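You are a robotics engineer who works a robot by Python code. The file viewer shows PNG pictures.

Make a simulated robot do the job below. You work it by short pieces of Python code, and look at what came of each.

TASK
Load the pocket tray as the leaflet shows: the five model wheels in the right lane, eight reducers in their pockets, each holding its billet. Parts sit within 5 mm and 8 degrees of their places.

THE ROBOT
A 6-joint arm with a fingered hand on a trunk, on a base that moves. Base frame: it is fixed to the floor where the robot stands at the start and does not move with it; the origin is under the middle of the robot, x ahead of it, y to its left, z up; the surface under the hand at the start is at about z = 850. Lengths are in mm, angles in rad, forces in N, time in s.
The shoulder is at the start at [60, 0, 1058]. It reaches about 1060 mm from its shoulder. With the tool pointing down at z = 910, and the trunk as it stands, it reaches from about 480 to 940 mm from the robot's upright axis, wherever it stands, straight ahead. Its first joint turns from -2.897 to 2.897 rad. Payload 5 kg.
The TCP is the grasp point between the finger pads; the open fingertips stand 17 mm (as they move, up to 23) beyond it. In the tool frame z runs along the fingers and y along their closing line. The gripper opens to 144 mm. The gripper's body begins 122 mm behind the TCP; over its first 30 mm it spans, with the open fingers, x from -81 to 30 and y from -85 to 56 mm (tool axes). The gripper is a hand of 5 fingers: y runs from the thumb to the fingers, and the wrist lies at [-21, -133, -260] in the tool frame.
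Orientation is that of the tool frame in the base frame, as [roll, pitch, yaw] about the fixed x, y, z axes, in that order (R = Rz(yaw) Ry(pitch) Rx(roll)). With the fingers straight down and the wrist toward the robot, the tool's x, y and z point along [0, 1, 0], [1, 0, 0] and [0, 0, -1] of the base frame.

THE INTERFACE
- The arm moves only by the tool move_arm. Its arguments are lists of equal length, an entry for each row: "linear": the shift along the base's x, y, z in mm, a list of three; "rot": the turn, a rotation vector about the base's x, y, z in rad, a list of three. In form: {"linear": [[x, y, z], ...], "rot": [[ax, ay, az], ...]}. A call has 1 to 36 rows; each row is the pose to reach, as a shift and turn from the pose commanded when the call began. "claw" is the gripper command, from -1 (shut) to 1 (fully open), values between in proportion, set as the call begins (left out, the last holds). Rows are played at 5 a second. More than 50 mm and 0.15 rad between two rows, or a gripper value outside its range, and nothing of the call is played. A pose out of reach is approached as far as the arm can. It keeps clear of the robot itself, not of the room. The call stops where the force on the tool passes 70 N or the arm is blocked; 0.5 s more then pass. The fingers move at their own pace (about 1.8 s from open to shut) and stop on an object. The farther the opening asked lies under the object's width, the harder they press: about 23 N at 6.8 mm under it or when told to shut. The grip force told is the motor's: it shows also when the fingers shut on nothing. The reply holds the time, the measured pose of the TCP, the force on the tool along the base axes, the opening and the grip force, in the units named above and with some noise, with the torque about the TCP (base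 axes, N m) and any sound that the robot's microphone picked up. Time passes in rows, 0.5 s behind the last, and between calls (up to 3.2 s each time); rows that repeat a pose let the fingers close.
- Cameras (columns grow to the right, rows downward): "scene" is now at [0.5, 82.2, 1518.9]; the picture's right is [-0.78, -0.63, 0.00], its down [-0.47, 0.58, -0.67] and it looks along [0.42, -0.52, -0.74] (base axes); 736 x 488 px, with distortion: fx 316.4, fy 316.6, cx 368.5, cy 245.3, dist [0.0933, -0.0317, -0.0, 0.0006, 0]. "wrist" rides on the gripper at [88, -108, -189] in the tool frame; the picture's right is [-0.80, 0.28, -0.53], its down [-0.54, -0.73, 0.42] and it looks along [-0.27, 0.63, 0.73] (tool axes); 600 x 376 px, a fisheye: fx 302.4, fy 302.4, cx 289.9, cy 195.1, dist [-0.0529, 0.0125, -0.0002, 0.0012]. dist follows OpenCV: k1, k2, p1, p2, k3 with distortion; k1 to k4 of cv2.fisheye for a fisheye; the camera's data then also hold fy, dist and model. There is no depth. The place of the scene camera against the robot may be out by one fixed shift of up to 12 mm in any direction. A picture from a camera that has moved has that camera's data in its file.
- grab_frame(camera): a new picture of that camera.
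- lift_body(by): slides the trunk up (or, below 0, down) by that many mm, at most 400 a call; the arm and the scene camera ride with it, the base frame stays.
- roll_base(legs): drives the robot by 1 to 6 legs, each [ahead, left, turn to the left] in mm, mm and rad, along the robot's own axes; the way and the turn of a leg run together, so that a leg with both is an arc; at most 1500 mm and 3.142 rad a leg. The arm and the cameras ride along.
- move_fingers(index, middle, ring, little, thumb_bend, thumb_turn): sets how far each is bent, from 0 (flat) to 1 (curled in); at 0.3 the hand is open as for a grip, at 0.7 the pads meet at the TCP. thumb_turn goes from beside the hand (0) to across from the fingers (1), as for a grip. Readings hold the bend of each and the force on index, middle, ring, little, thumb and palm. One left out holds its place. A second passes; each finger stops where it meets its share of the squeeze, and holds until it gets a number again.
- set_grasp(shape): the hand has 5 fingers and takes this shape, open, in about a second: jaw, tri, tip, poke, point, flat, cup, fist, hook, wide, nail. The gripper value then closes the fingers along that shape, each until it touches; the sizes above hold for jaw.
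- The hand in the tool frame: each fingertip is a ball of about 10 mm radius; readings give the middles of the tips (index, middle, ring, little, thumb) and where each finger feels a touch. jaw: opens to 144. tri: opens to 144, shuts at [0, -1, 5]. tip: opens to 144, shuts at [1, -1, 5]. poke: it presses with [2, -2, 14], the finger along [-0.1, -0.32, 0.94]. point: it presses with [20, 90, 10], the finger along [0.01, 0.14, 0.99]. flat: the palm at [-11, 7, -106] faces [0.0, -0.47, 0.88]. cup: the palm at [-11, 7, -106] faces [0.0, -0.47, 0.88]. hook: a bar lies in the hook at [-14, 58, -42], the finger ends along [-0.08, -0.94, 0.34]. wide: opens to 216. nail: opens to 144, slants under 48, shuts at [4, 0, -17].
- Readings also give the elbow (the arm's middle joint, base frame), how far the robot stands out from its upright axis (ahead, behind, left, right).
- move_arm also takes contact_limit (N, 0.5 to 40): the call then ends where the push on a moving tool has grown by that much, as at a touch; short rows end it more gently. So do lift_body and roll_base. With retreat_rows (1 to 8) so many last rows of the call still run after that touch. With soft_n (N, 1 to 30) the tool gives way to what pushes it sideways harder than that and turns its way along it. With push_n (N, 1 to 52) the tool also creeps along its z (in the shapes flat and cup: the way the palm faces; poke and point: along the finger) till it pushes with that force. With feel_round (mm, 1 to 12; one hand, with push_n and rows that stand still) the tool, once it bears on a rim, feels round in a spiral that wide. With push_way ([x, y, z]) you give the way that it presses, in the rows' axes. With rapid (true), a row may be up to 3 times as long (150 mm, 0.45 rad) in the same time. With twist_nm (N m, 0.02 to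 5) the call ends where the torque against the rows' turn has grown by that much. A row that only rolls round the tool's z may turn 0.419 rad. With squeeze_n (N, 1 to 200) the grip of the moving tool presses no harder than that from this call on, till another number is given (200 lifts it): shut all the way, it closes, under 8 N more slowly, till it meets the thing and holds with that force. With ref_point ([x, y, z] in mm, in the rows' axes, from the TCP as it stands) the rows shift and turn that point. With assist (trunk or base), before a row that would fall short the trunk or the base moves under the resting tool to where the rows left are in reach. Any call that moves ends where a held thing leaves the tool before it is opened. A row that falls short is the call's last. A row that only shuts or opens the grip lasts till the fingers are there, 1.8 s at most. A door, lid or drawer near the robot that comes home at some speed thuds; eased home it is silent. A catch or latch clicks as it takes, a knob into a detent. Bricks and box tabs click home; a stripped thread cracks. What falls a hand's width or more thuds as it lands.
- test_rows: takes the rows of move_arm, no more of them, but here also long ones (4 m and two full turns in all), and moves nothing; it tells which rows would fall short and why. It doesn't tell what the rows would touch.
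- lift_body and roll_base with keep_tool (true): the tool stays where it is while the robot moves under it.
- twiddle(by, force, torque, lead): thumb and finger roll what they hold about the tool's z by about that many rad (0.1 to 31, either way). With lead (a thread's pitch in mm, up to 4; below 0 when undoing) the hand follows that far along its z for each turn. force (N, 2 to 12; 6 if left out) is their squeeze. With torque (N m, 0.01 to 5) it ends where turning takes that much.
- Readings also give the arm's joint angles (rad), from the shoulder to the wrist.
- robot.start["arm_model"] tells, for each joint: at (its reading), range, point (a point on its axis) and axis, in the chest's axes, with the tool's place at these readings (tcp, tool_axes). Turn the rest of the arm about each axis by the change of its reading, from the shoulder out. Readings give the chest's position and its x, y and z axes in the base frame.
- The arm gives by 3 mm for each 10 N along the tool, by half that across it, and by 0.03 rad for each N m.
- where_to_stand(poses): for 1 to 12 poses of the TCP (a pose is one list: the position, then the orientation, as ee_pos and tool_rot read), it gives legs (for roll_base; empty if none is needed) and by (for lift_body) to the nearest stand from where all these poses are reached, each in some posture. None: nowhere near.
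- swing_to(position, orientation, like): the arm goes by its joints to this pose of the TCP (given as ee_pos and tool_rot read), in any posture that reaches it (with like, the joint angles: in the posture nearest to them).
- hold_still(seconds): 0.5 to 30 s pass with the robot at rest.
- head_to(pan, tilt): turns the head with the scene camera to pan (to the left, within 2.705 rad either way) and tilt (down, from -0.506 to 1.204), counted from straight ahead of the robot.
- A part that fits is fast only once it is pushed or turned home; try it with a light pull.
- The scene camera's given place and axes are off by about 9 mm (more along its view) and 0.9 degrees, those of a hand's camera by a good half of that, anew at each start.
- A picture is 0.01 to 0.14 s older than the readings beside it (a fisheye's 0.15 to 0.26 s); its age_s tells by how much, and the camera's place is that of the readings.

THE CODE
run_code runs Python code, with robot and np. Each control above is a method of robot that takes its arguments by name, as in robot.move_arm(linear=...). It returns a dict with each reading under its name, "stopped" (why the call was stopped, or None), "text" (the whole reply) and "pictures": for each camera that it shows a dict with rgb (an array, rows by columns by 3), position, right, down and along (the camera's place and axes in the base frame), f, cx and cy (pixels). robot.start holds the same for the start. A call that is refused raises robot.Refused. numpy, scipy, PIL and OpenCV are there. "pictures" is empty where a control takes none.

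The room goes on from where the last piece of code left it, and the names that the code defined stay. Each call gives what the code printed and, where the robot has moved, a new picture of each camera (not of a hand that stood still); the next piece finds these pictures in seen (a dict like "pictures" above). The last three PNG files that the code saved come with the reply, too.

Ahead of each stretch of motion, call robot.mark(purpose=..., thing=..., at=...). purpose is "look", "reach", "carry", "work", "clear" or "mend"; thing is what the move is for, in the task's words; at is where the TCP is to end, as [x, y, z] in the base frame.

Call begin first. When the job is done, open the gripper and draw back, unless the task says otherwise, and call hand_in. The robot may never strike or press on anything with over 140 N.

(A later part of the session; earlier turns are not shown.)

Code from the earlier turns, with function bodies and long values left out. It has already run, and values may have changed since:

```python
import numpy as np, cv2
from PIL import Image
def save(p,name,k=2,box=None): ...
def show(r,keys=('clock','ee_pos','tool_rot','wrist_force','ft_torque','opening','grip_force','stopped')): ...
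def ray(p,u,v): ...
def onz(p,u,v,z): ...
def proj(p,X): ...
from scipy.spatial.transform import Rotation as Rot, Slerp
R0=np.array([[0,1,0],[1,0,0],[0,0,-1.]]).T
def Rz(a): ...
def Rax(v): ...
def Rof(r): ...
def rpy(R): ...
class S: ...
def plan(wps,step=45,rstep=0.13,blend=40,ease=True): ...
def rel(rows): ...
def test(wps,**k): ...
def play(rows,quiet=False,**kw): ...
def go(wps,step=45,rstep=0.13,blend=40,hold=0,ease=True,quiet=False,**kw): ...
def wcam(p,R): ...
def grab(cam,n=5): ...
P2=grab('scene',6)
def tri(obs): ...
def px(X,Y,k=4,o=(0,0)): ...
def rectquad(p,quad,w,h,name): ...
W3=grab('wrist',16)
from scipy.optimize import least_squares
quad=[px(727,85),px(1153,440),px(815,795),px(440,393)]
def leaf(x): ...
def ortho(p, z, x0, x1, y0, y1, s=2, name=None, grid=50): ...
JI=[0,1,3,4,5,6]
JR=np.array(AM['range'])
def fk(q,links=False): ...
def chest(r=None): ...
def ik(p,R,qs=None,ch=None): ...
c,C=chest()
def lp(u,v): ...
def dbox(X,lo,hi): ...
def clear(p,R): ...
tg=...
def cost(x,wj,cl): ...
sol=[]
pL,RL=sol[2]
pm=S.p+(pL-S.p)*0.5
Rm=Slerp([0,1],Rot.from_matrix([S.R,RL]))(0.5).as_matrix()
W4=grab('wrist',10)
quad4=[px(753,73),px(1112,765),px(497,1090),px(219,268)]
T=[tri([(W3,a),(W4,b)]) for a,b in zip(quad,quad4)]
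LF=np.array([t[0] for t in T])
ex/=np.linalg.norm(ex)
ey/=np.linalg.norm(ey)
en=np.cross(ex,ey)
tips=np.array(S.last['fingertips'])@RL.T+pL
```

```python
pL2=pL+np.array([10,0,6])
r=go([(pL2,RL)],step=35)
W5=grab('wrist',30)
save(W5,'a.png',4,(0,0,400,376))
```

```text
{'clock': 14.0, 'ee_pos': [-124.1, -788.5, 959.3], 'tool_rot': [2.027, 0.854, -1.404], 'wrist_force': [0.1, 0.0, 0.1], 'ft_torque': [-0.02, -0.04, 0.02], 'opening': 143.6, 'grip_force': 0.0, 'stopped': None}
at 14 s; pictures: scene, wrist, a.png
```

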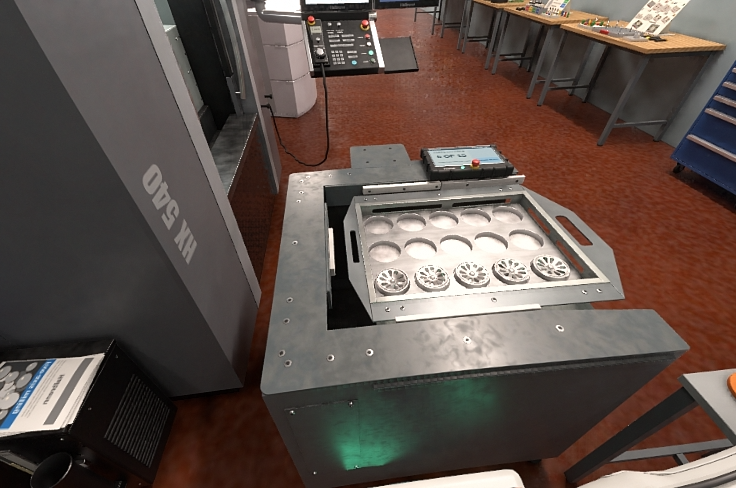

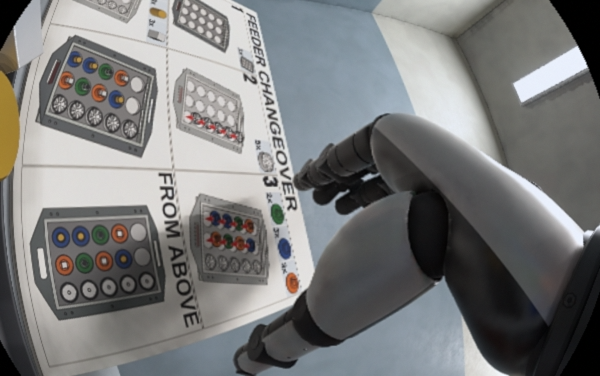

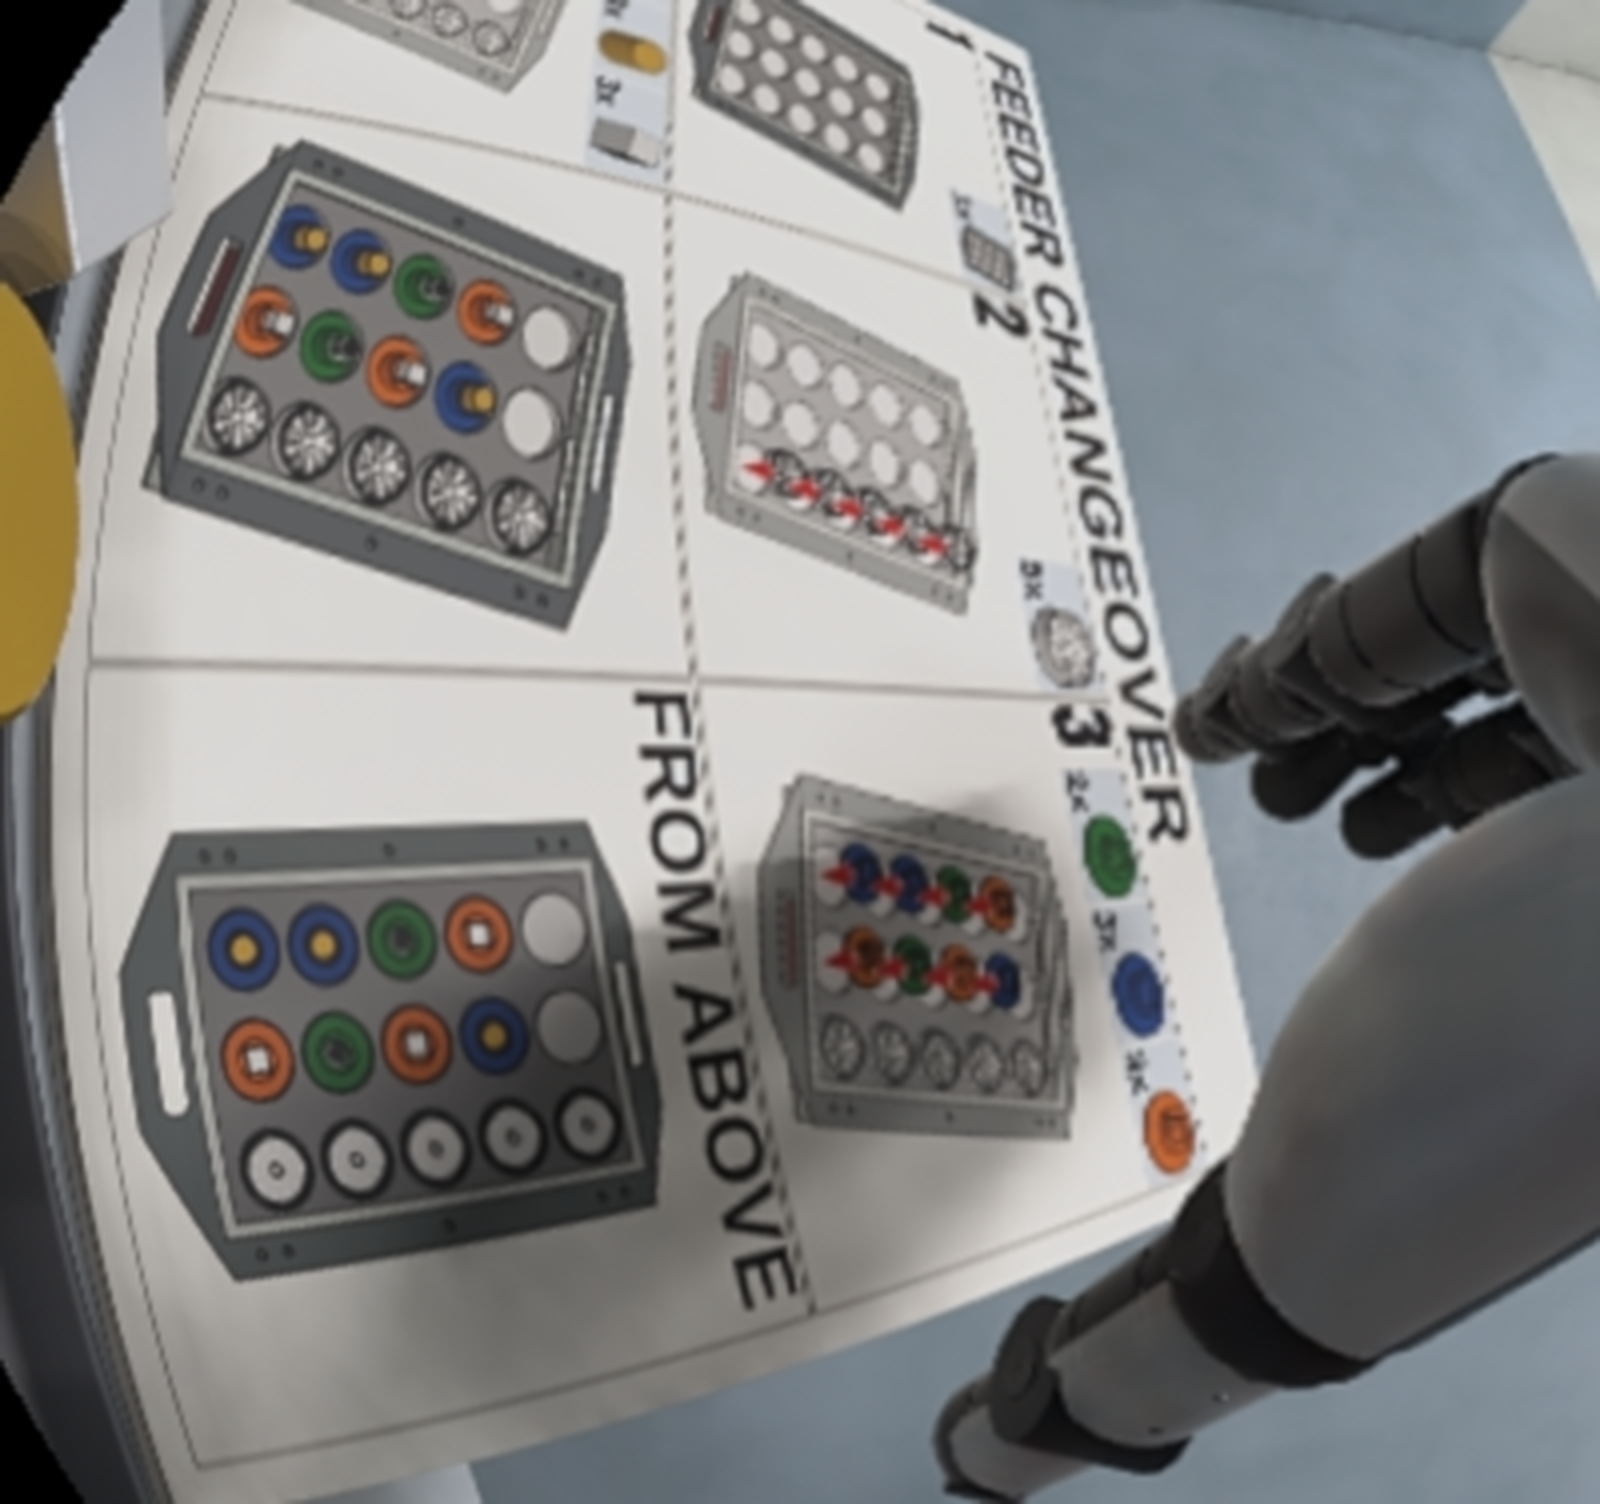

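```python
qa=[px(697,680),px(812,1312),px(203,1467),px(91,664)]
im=rectquad(W5,qa,1800,1740,'t.png')
Image.fromarray(im[200:1700,300:1500]).save('a.png')
qb=[px(668,194),px(697,680),px(91,664),px(205,96)]
im2=rectquad(W5,qb,1800,1740,'t.png')
Image.fromarray(im2[100:1700,100:1750]).save('b.png')
save(W5,'c.png',14,(250,190,310,300))
```

```text
at 14 s; pictures: t.png, b.png, c.png
```

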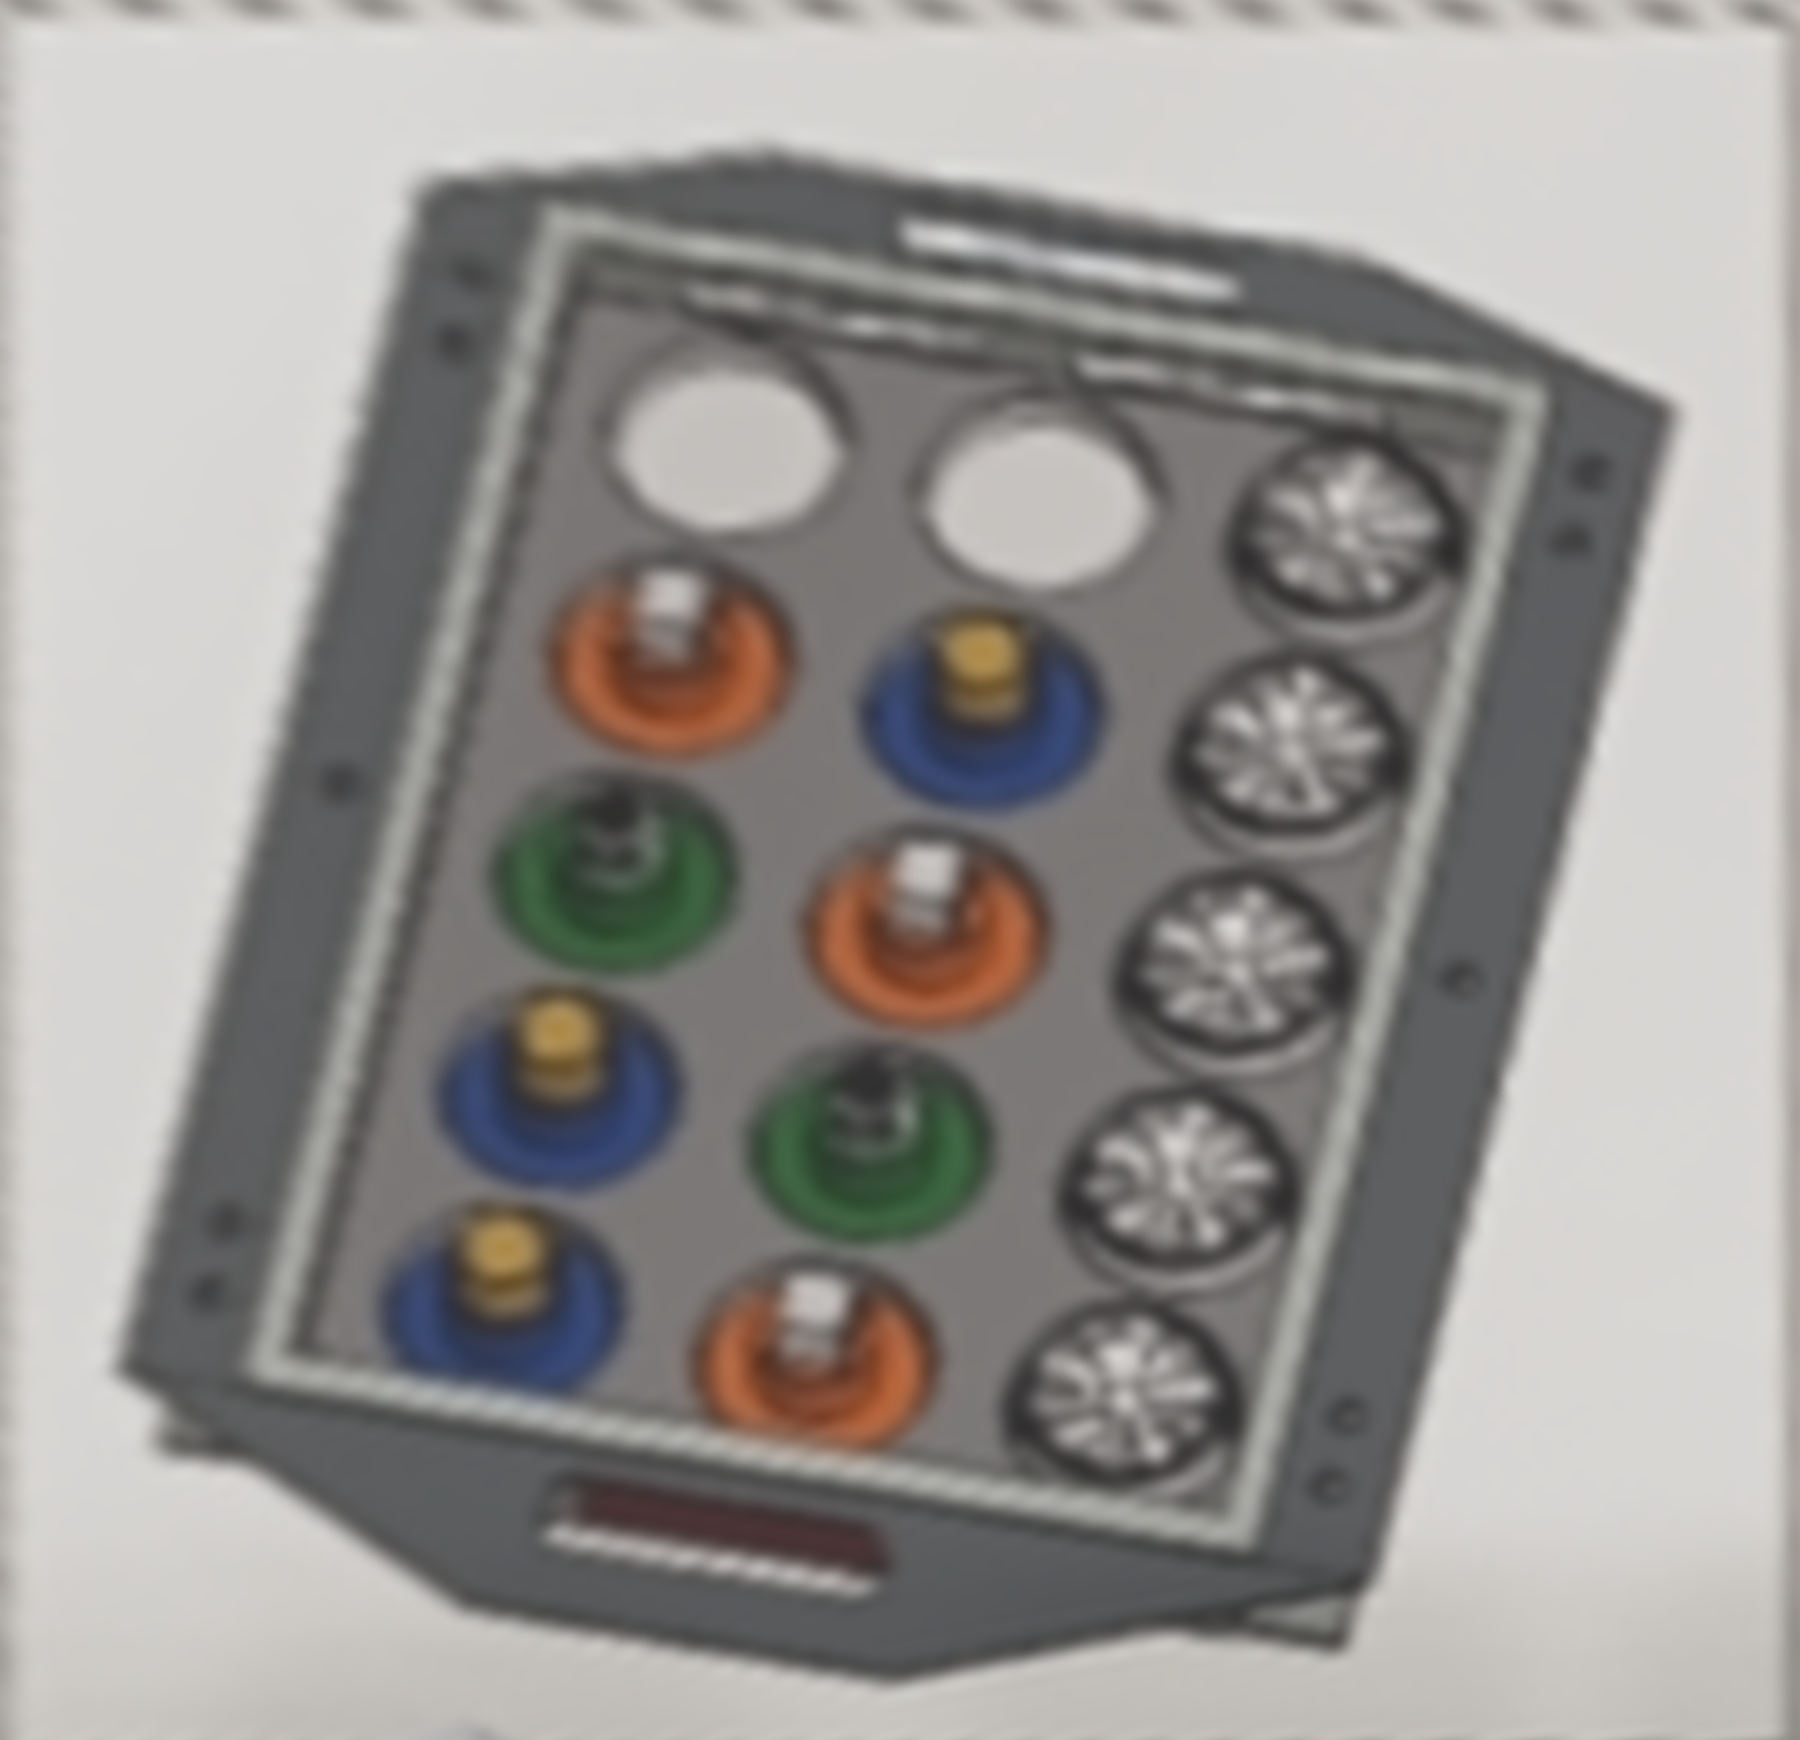

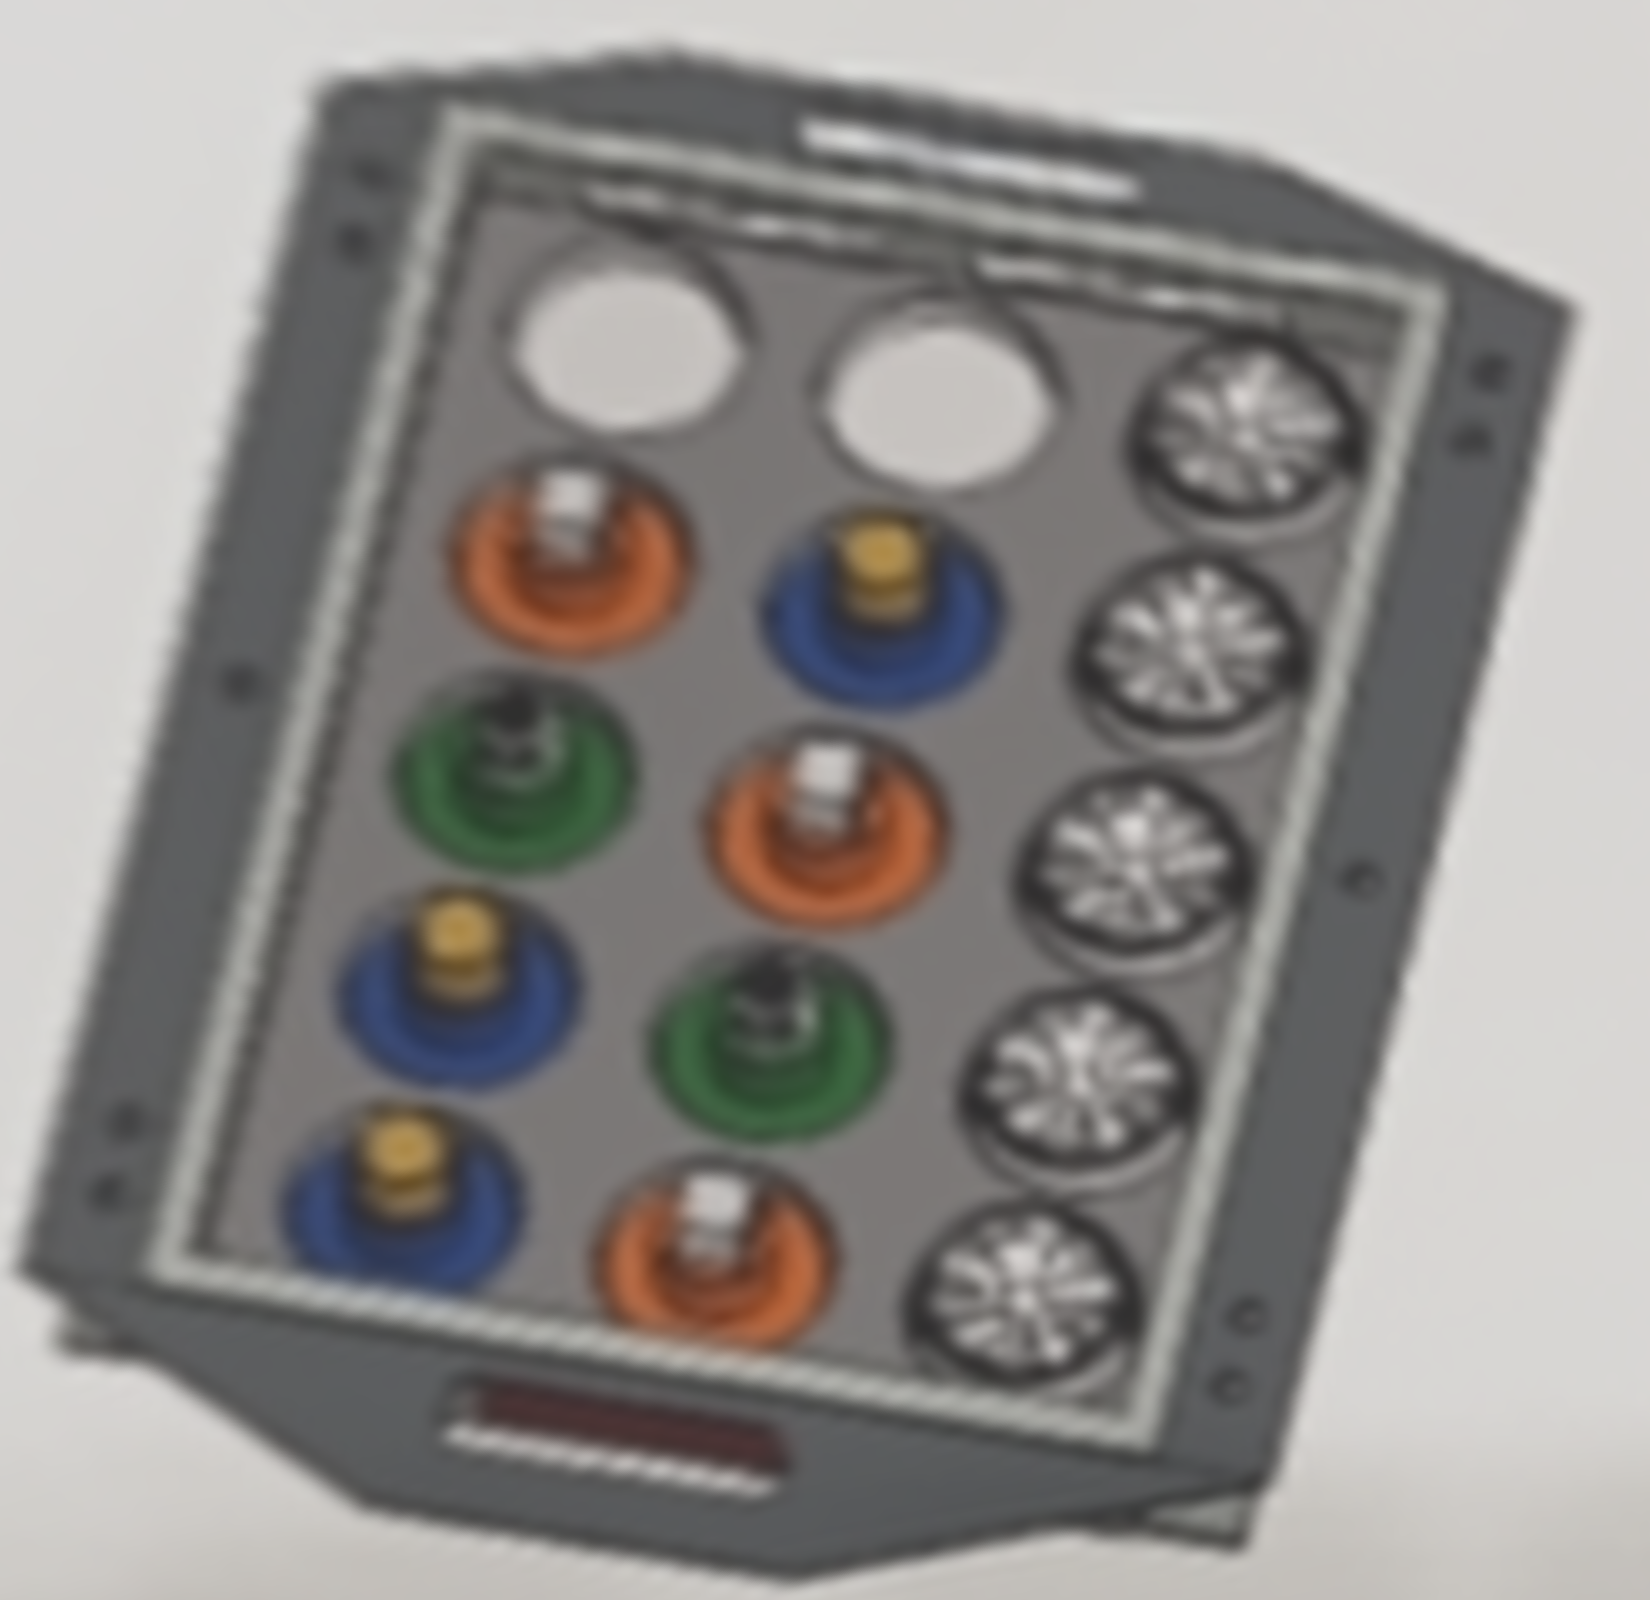

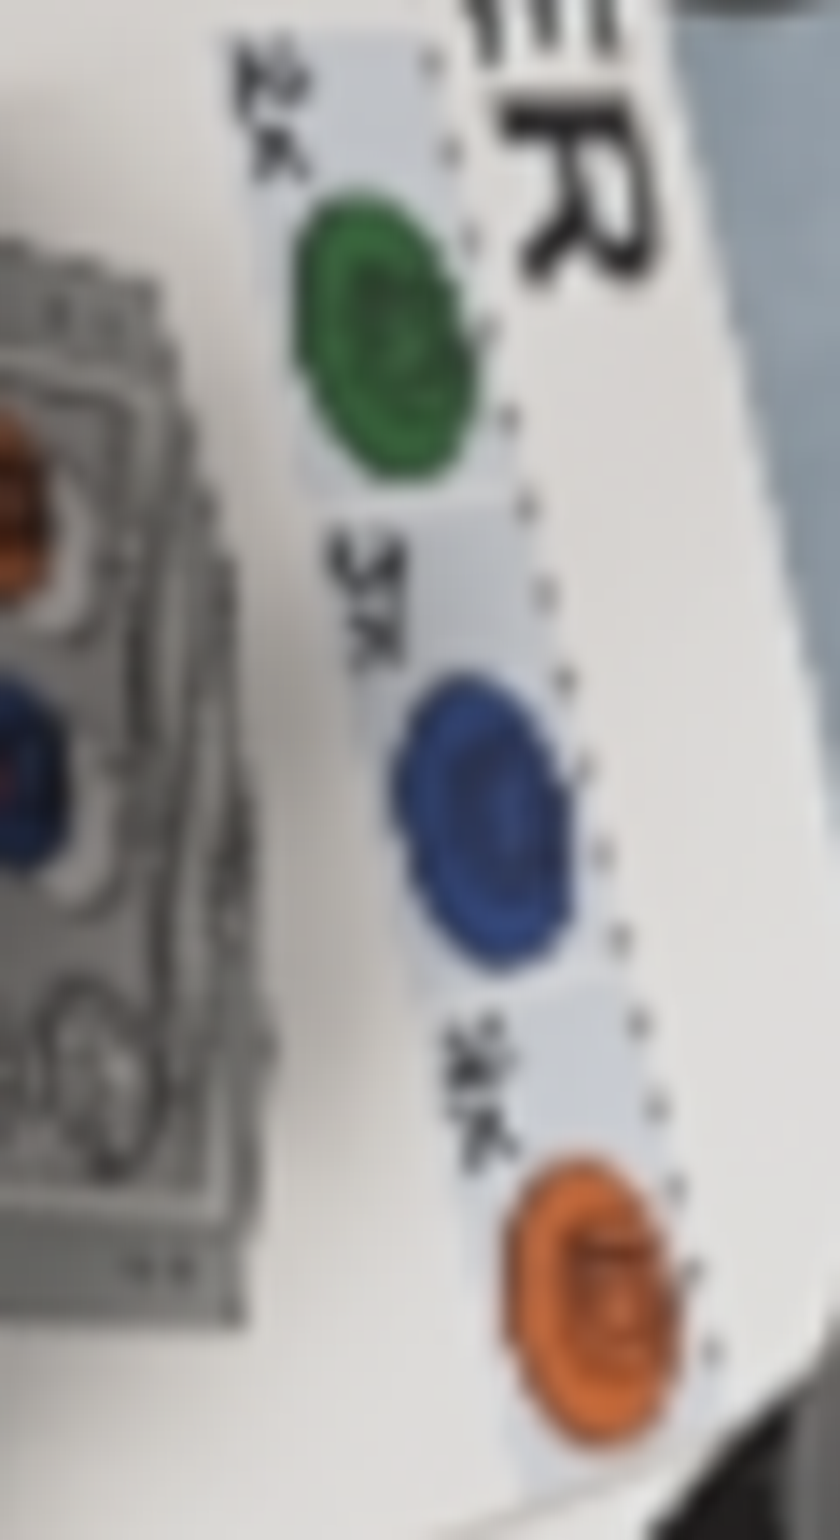

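```python
W5=grab('wrist',40)
im=rectquad(W5,qa,1800,1740,'t.png')
A=im[400:1500,500:1250]
Image.fromarray(cv2.resize(A,None,fx=1.4,fy=1.4,interpolation=cv2.INTER_CUBIC)).save('a.png')
import os; os.remove('t.png')
```

```text
at 14 s; pictures: a.png
```

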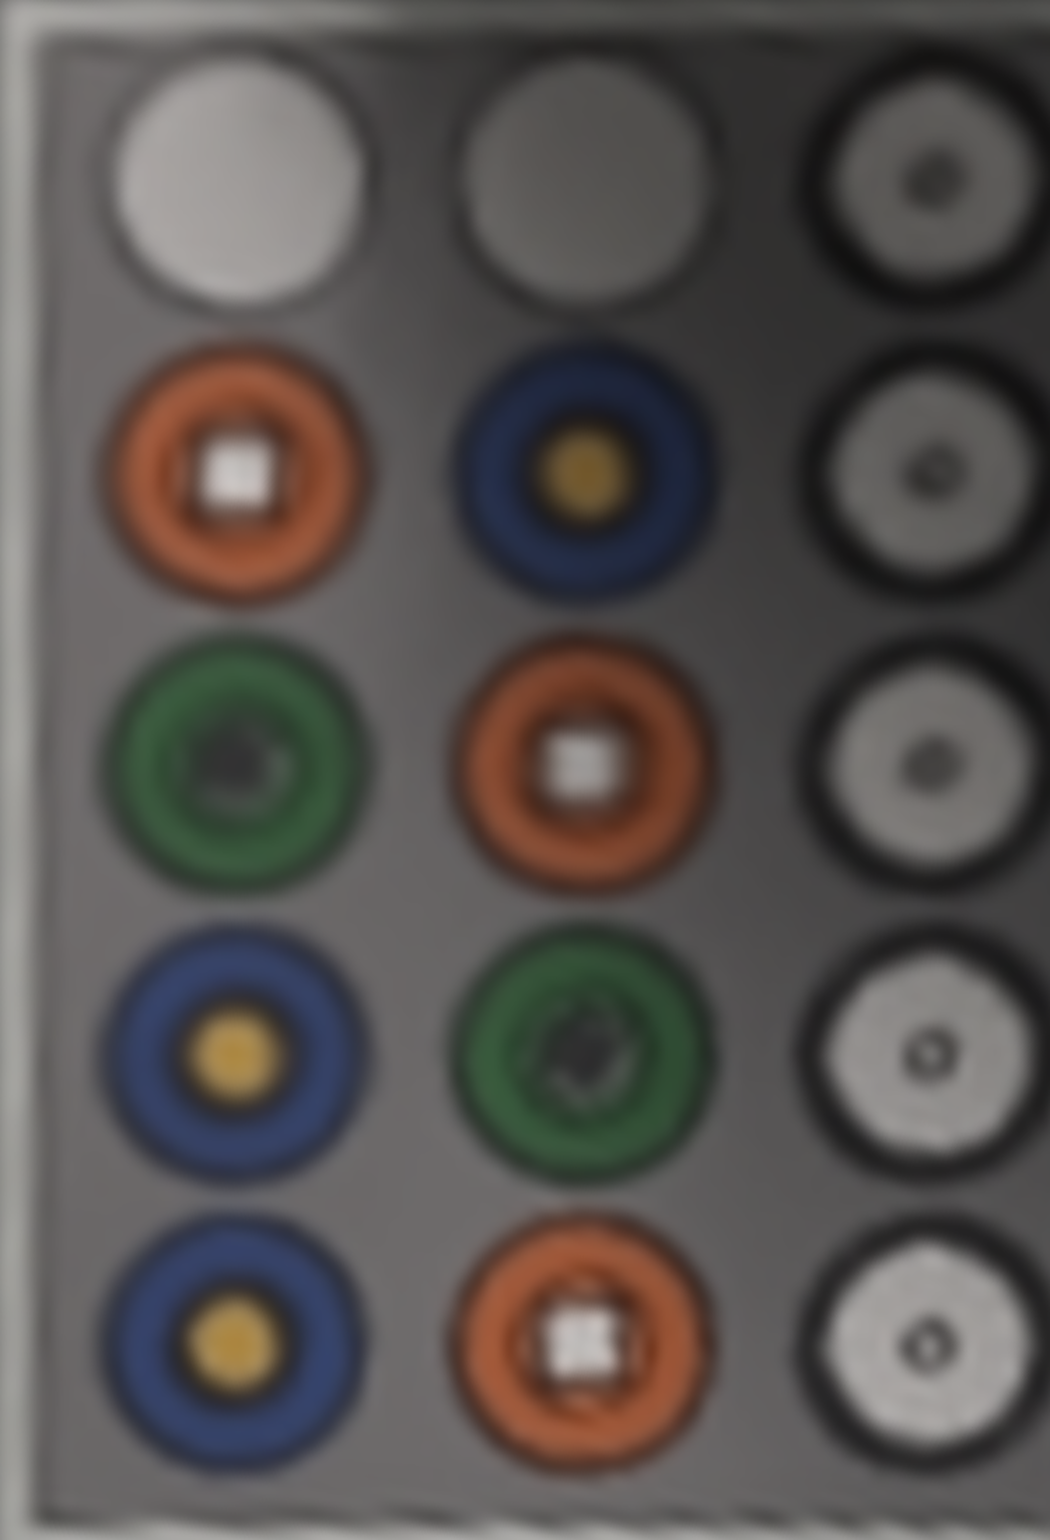

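```python
from scipy import ndimage as ndi
cs=[(237/1.4+500,765/1.4+400),(583/1.4+500,1054/1.4+400)]
tiles=[]
for cx,cy in cs:
    sub=im[int(cy)-70:int(cy)+70,int(cx)-70:int(cx)+70].astype(float)
    g=(sub[...,0]+sub[...,2])/2
    t=np.clip((g-40)/(95-40),0,1)*255
    gr=sub[...,1]-g
    t2=np.clip(gr/30,0,1)*255
    tiles.append(np.vstack([cv2.resize(t,None,fx=4,fy=4,interpolation=cv2.INTER_CUBIC),cv2.resize(t2,None,fx=4,fy=4,interpolation=cv2.INTER_CUBIC)]))
    th=np.linspace(0,2*np.pi,120,endpoint=False)
    for rr in range(18,56,5):
        v=ndi.map_coordinates(g,[70-rr*np.sin(th),70+rr*np.cos(th)],order=1); z=(v*np.exp(6j*th)).mean()
        v2=ndi.map_coordinates(gr,[70-rr*np.sin(th),70+rr*np.cos(th)],order=1); z2=(v2*np.exp(6j*th)).mean()
        print(rr,v.mean().round(1),'amp',abs(z).round(2),'max at deg',(np.degrees(np.angle(z))/6).round(),'| green',v2.mean().round(1),abs(z2).round(2),(np.degrees(np.angle(z2))/6).round())
Image.fromarray(np.clip(np.hstack(tiles),0,255).astype(np.uint8)).save('a.png')
i4=rectquad(W4,quad4,4200,3000,'t.png'); os.remove('t.png')
sub=i4[1600:1900,250:1400].astype(float)/255
Image.fromarray((sub**0.5*255).astype(np.uint8)).save('b.png')
t=[]
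for cx,cy in [(612,850),(868,1115)]:
    sub=im2[cy-110:cy+110,cx-110:cx+110].astype(float); t.append(cv2.resize(np.clip((sub-25)*2.2,0,255),None,fx=3,fy=3,interpolation=cv2.INTER_CUBIC))
Image.fromarray(np.clip(np.hstack(t),0,255).astype(np.uint8)).save('c.png')
```

```text
18 55.3 amp 0.08 max at deg -3.0 | green 2.6 0.02 -5.0
23 58.0 amp 0.28 max at deg -1.0 | green 4.9 0.04 10.0
28 58.9 amp 0.49 max at deg 0.0 | green 7.9 0.08 -3.0
33 57.7 amp 0.68 max at deg -0.0 | green 11.0 0.1 -5.0
38 55.0 amp 0.77 max at deg -1.0 | green 14.4 0.13 -4.0
43 51.9 amp 0.62 max at deg 0.0 | green 18.0 0.07 -4.0
48 50.3 amp 0.26 max at deg 6.0 | green 21.6 0.06 -9.0
53 51.6 amp 0.21 max at deg 25.0 | green 24.7 0.06 -7.0
18 50.1 amp 0.18 max at deg -12.0 | green 1.9 0.04 13.0
23 53.8 amp 0.41 max at deg -12.0 | green 4.1 0.03 10.0
28 56.0 amp 0.62 max at deg -12.0 | green 7.0 0.08 1.0
33 55.5 amp 0.51 max at deg -8.0 | green 10.3 0.13 0.0
38 52.1 amp 0.57 max at deg 4.0 | green 13.7 0.14 5.0
43 47.6 amp 0.73 max at deg 9.0 | green 17.0 0.17 6.0
48 44.9 amp 0.36 max at deg 13.0 | green 20.2 0.21 5.0
53 46.2 amp 0.23 max at deg -25.0 | green 23.2 0.13 2.0
at 14 s; pictures: a.png, b.png, c.png
```

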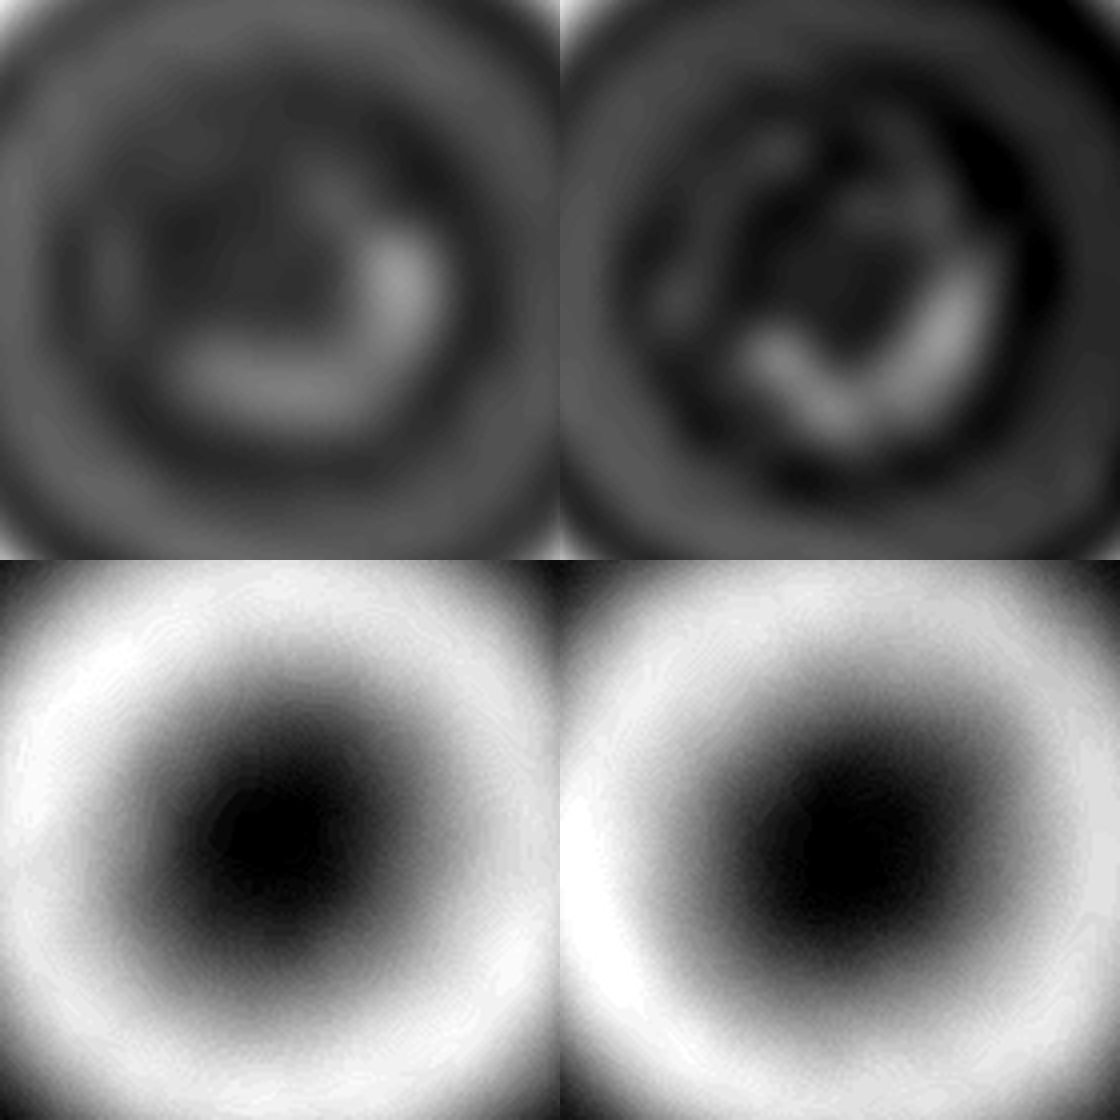

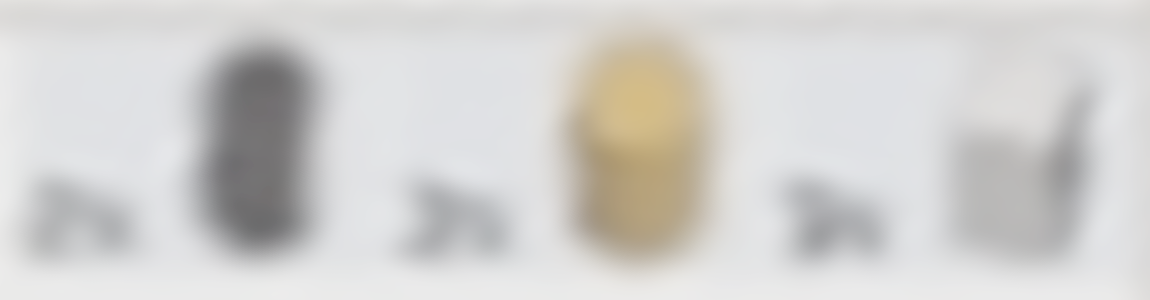

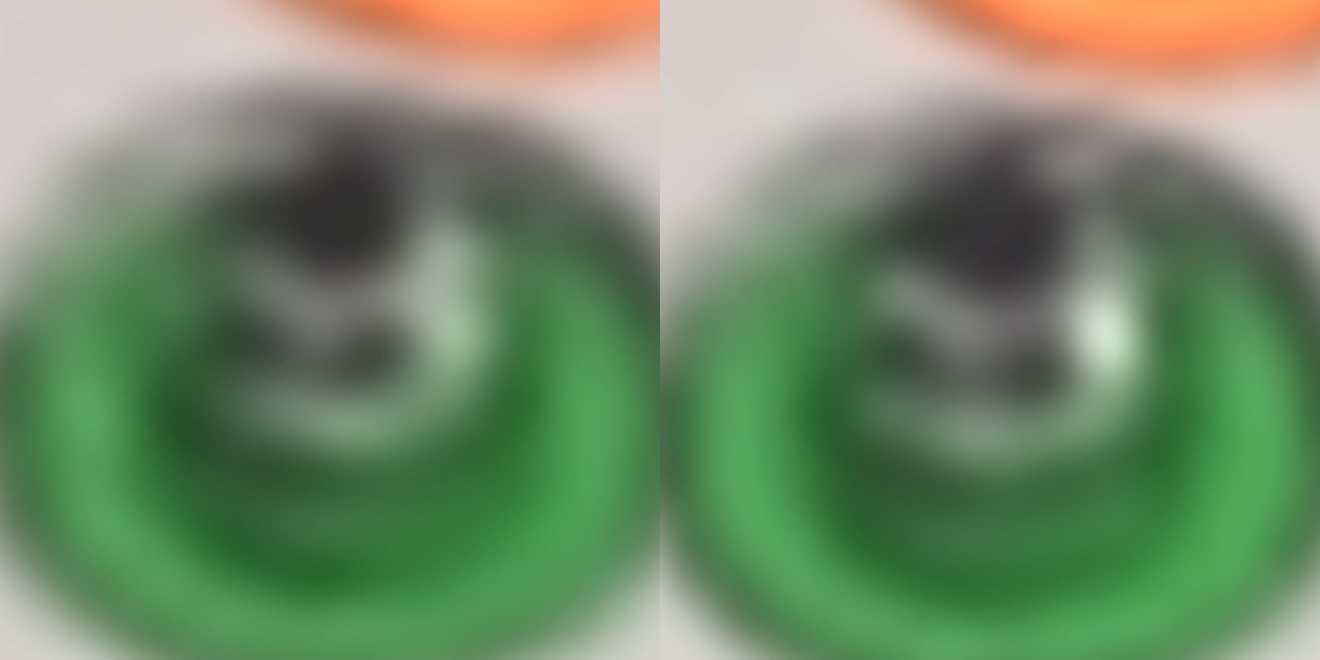

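```python
def mom(img,cx,cy,chan,w=95,h=135):
    sub=img[cy-h:cy+h,cx-w:cx+w].astype(float)[...,chan]
    bg=np.percentile(sub,85); m=np.clip(bg-8-sub,0,None); m=np.minimum(m,m.max()*0.8)
    Y,X=np.mgrid[-h:h,-w:w]; s=m.sum(); x0=(m*X).sum()/s; y0=(m*Y).sum()/s
    xx=(m*(X-x0)**2).sum()/s; yy=(m*(Y-y0)**2).sum()/s; xy=(m*(X-x0)*-(Y-y0)).sum()/s
    return np.round([x0,y0,xx**.5,yy**.5,xy/np.sqrt(xx*yy)],3)
i3=rectquad(W3,quad,4200,3000,'t.png'); os.remove('t.png')
print('W4 hex',mom(i4,510,1750,2),'brass',mom(i4,890,1750,2))
print('W3 hex',mom(i3,515,1755,2),'brass',mom(i3,892,1755,2))
# expected values for the two turns
for a0 in (0,30):
    az=np.radians(13); M=np.zeros((270,190),np.uint8)
    a=np.radians(a0+np.arange(6)*60.)+az; pts=np.stack([-np.sin(a)*62,np.cos(a)*62*0.8],1)
    hull=cv2.convexHull(np.int32(np.r_[pts+[95,135-62],pts+[95,135+62]])); cv2.fillConvexPoly(M,hull,1)
    I=np.repeat((200-170*cv2.GaussianBlur(M.astype(float),(0,0),16))[...,None],3,2)
    print('corner to front' if a0==0 else 'flat to front',mom(I,95,135,2))
Image.fromarray(np.vstack([i4[1600:1900,250:1400],i3[1600:1900,250:1400]])).save('a.png')
ortho(P2,800,450,1250,-800,250,1.4,'b.png')
```

```text
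W4 hex [-2.0450e+00 -2.8920e+00  3.4531e+01  6.0495e+01  6.0000e-02] brass [-1.7820e+00  9.1000e-02  3.8483e+01  5.9463e+01  2.1000e-02]
W3 hex [-4.5220e+00 -8.8400e-01  3.4759e+01  5.7894e+01  1.6000e-02] brass [6.5000e-01 5.3190e+00 3.8734e+01 5.6642e+01 2.3000e-02]
corner to front [-5.0000e-01 -5.0000e-01  3.5147e+01  5.8134e+01  1.6000e-02]
flat to front [-5.0000e-01 -5.0000e-01  3.5513e+01  5.8007e+01 -1.5000e-02]
at 14 s; pictures: a.png, b.png
```

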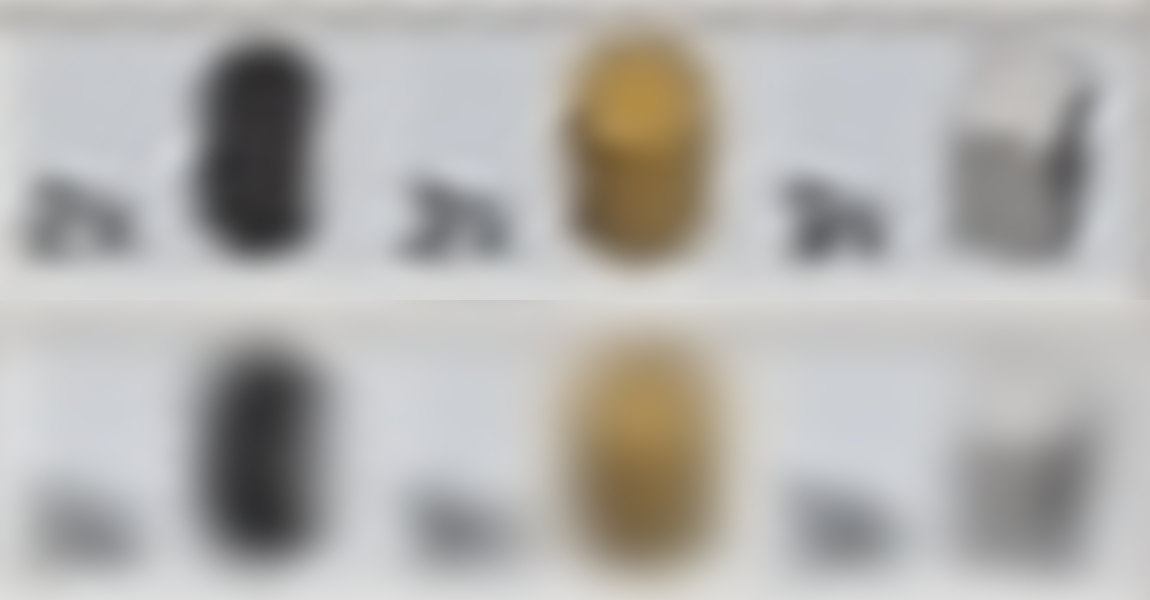

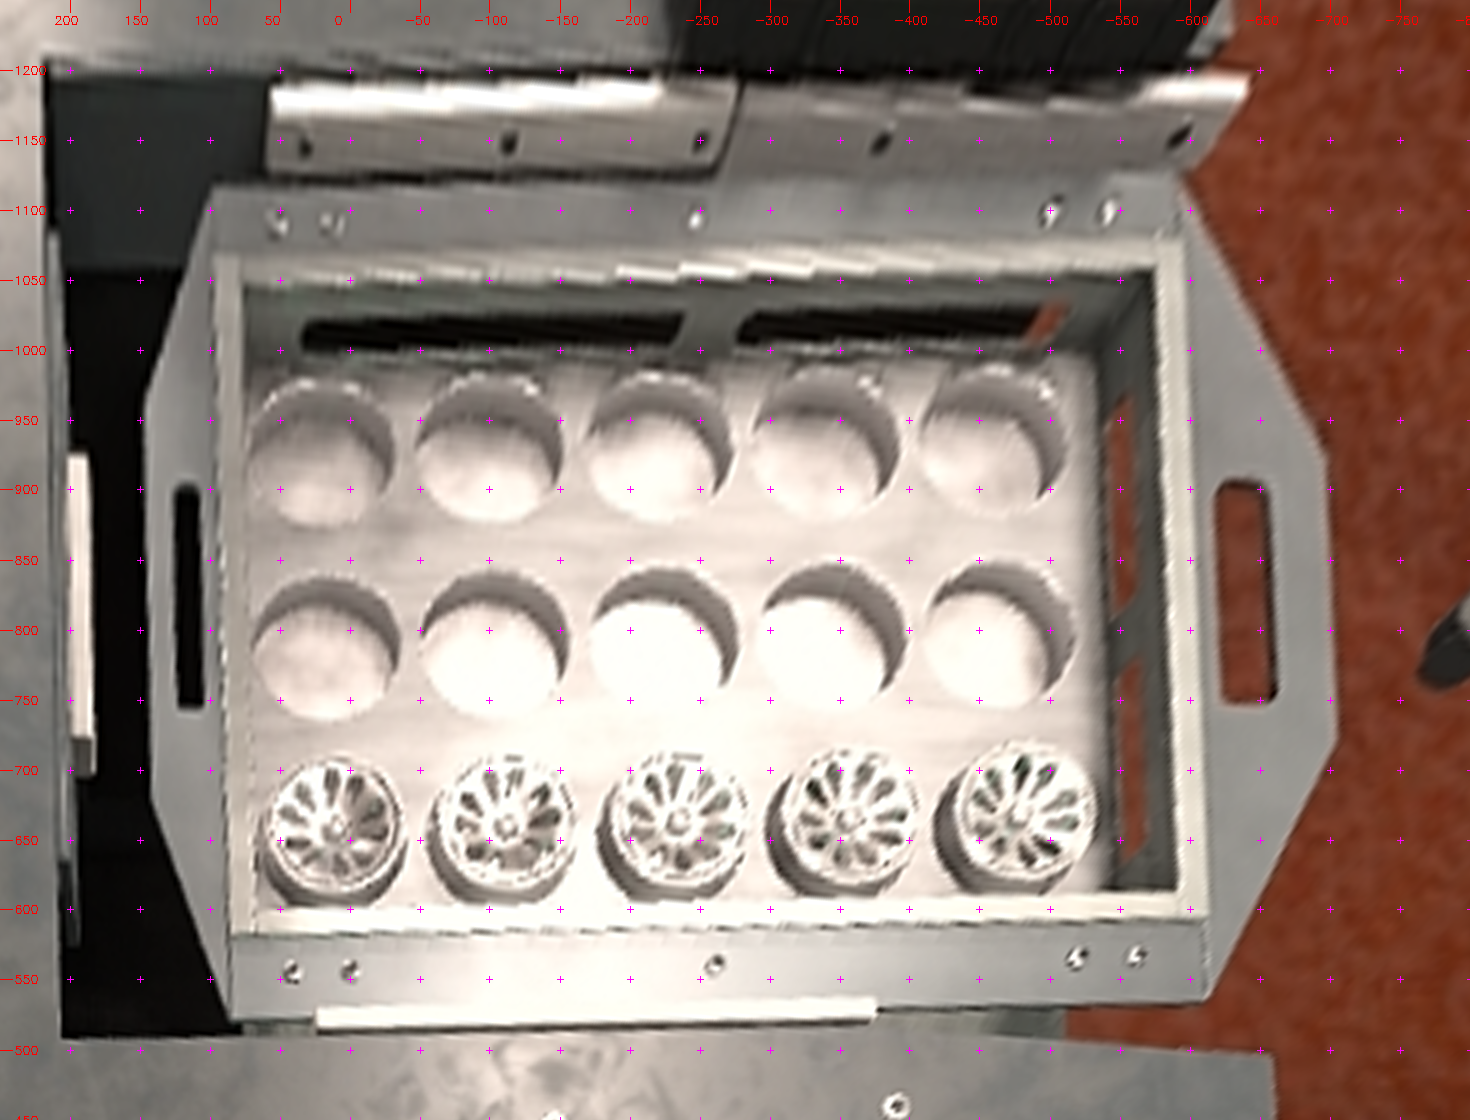

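```python
P5=grab('scene',8)
wps=[(pm+np.array([10,0,10]),Rm),([330,-540,1080],Rz(-2.2)@Rax([0,-0.2,0])@R0),([540,-260,1000],Rz(-0.87)@R0)]
rows=plan(wps,blend=100,rstep=0.14)
print(len(rows),min(clear(*w).min() for w in rows)); print(robot.test_rows(**rel(rows))['text'])
robot.mark(purpose="reach",thing="model wheel",at=[540,-260,1000])
r=play(rows)
r=robot.set_grasp(shape='tip'); S.last=r; print(r['text'])
W6=grab('wrist',6); P6=grab('scene',4)
save(W6,'a.png',2.6); save(P6,'b.png',4,(380,150,736,420))
```

```text
24 71.2589880565525
every row is in reach
fingertips at the last pose, as now bent (base frame): [[598.0, -317.0, 996.0], [580.0, -334.0, 995.0], [563.0, -350.0, 1001.0], [544.0, -362.0, 1028.0], [486.0, -198.0, 998.0]]
{'clock': 19.8, 'ee_pos': [539.0, -261.6, 998.3], 'tool_rot': [3.138, 0.001, 0.702], 'wrist_force': [0.4, -0.3, -0.2], 'ft_torque': [0.03, 0.03, 0.0], 'opening': 143.6, 'grip_force': 0.0, 'stopped': None}
clock: 20.7
ee_pos: [539.0, -261.5, 998.7]
tool_rot: [3.137, 0.003, 0.702]
wrist_force: [0.8, 0.2, 0.4]
ft_torque: [0.0, 0.0, -0.03]
opening: 135.9
grip_force: 0.0
shape: tip
bend: [0.31, 0.92, 0.92, 0.93, 0.31, 0.97]
finger forces: [0.0, 0.0, 0.1, 0.0, 0.0, 0.0]
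fingertips: [[-0.1, 81.0, 3.4], [-13.0, -4.0, -64.9], [-36.9, -11.7, -72.5], [-51.8, -13.1, -80.5], [0.3, -83.3, 3.0]]
joint angles: [0.429, -0.023, 0.0, 2.07, -0.681, 0.642, 0.642]
elbow: [88.3, -13.0, 1413.7]
trunk travel left (down, up): [-467.0, 123.0]
robot x, y, heading: [0.1, -2.9, -0.002]
stands out: [608.0, 319.0, 319.0, 343.0]
chest position: [0.3, -0.4, 1058.0]
chest axes: [[1.0, 0.0, -0.0006], [0.0, 1.0, 0.0001], [0.0006, -0.0001, 1.0]]
head pan, tilt: [-0.099, 0.749]
at 27 s; pictures: scene, wrist, a.png, b.png
```

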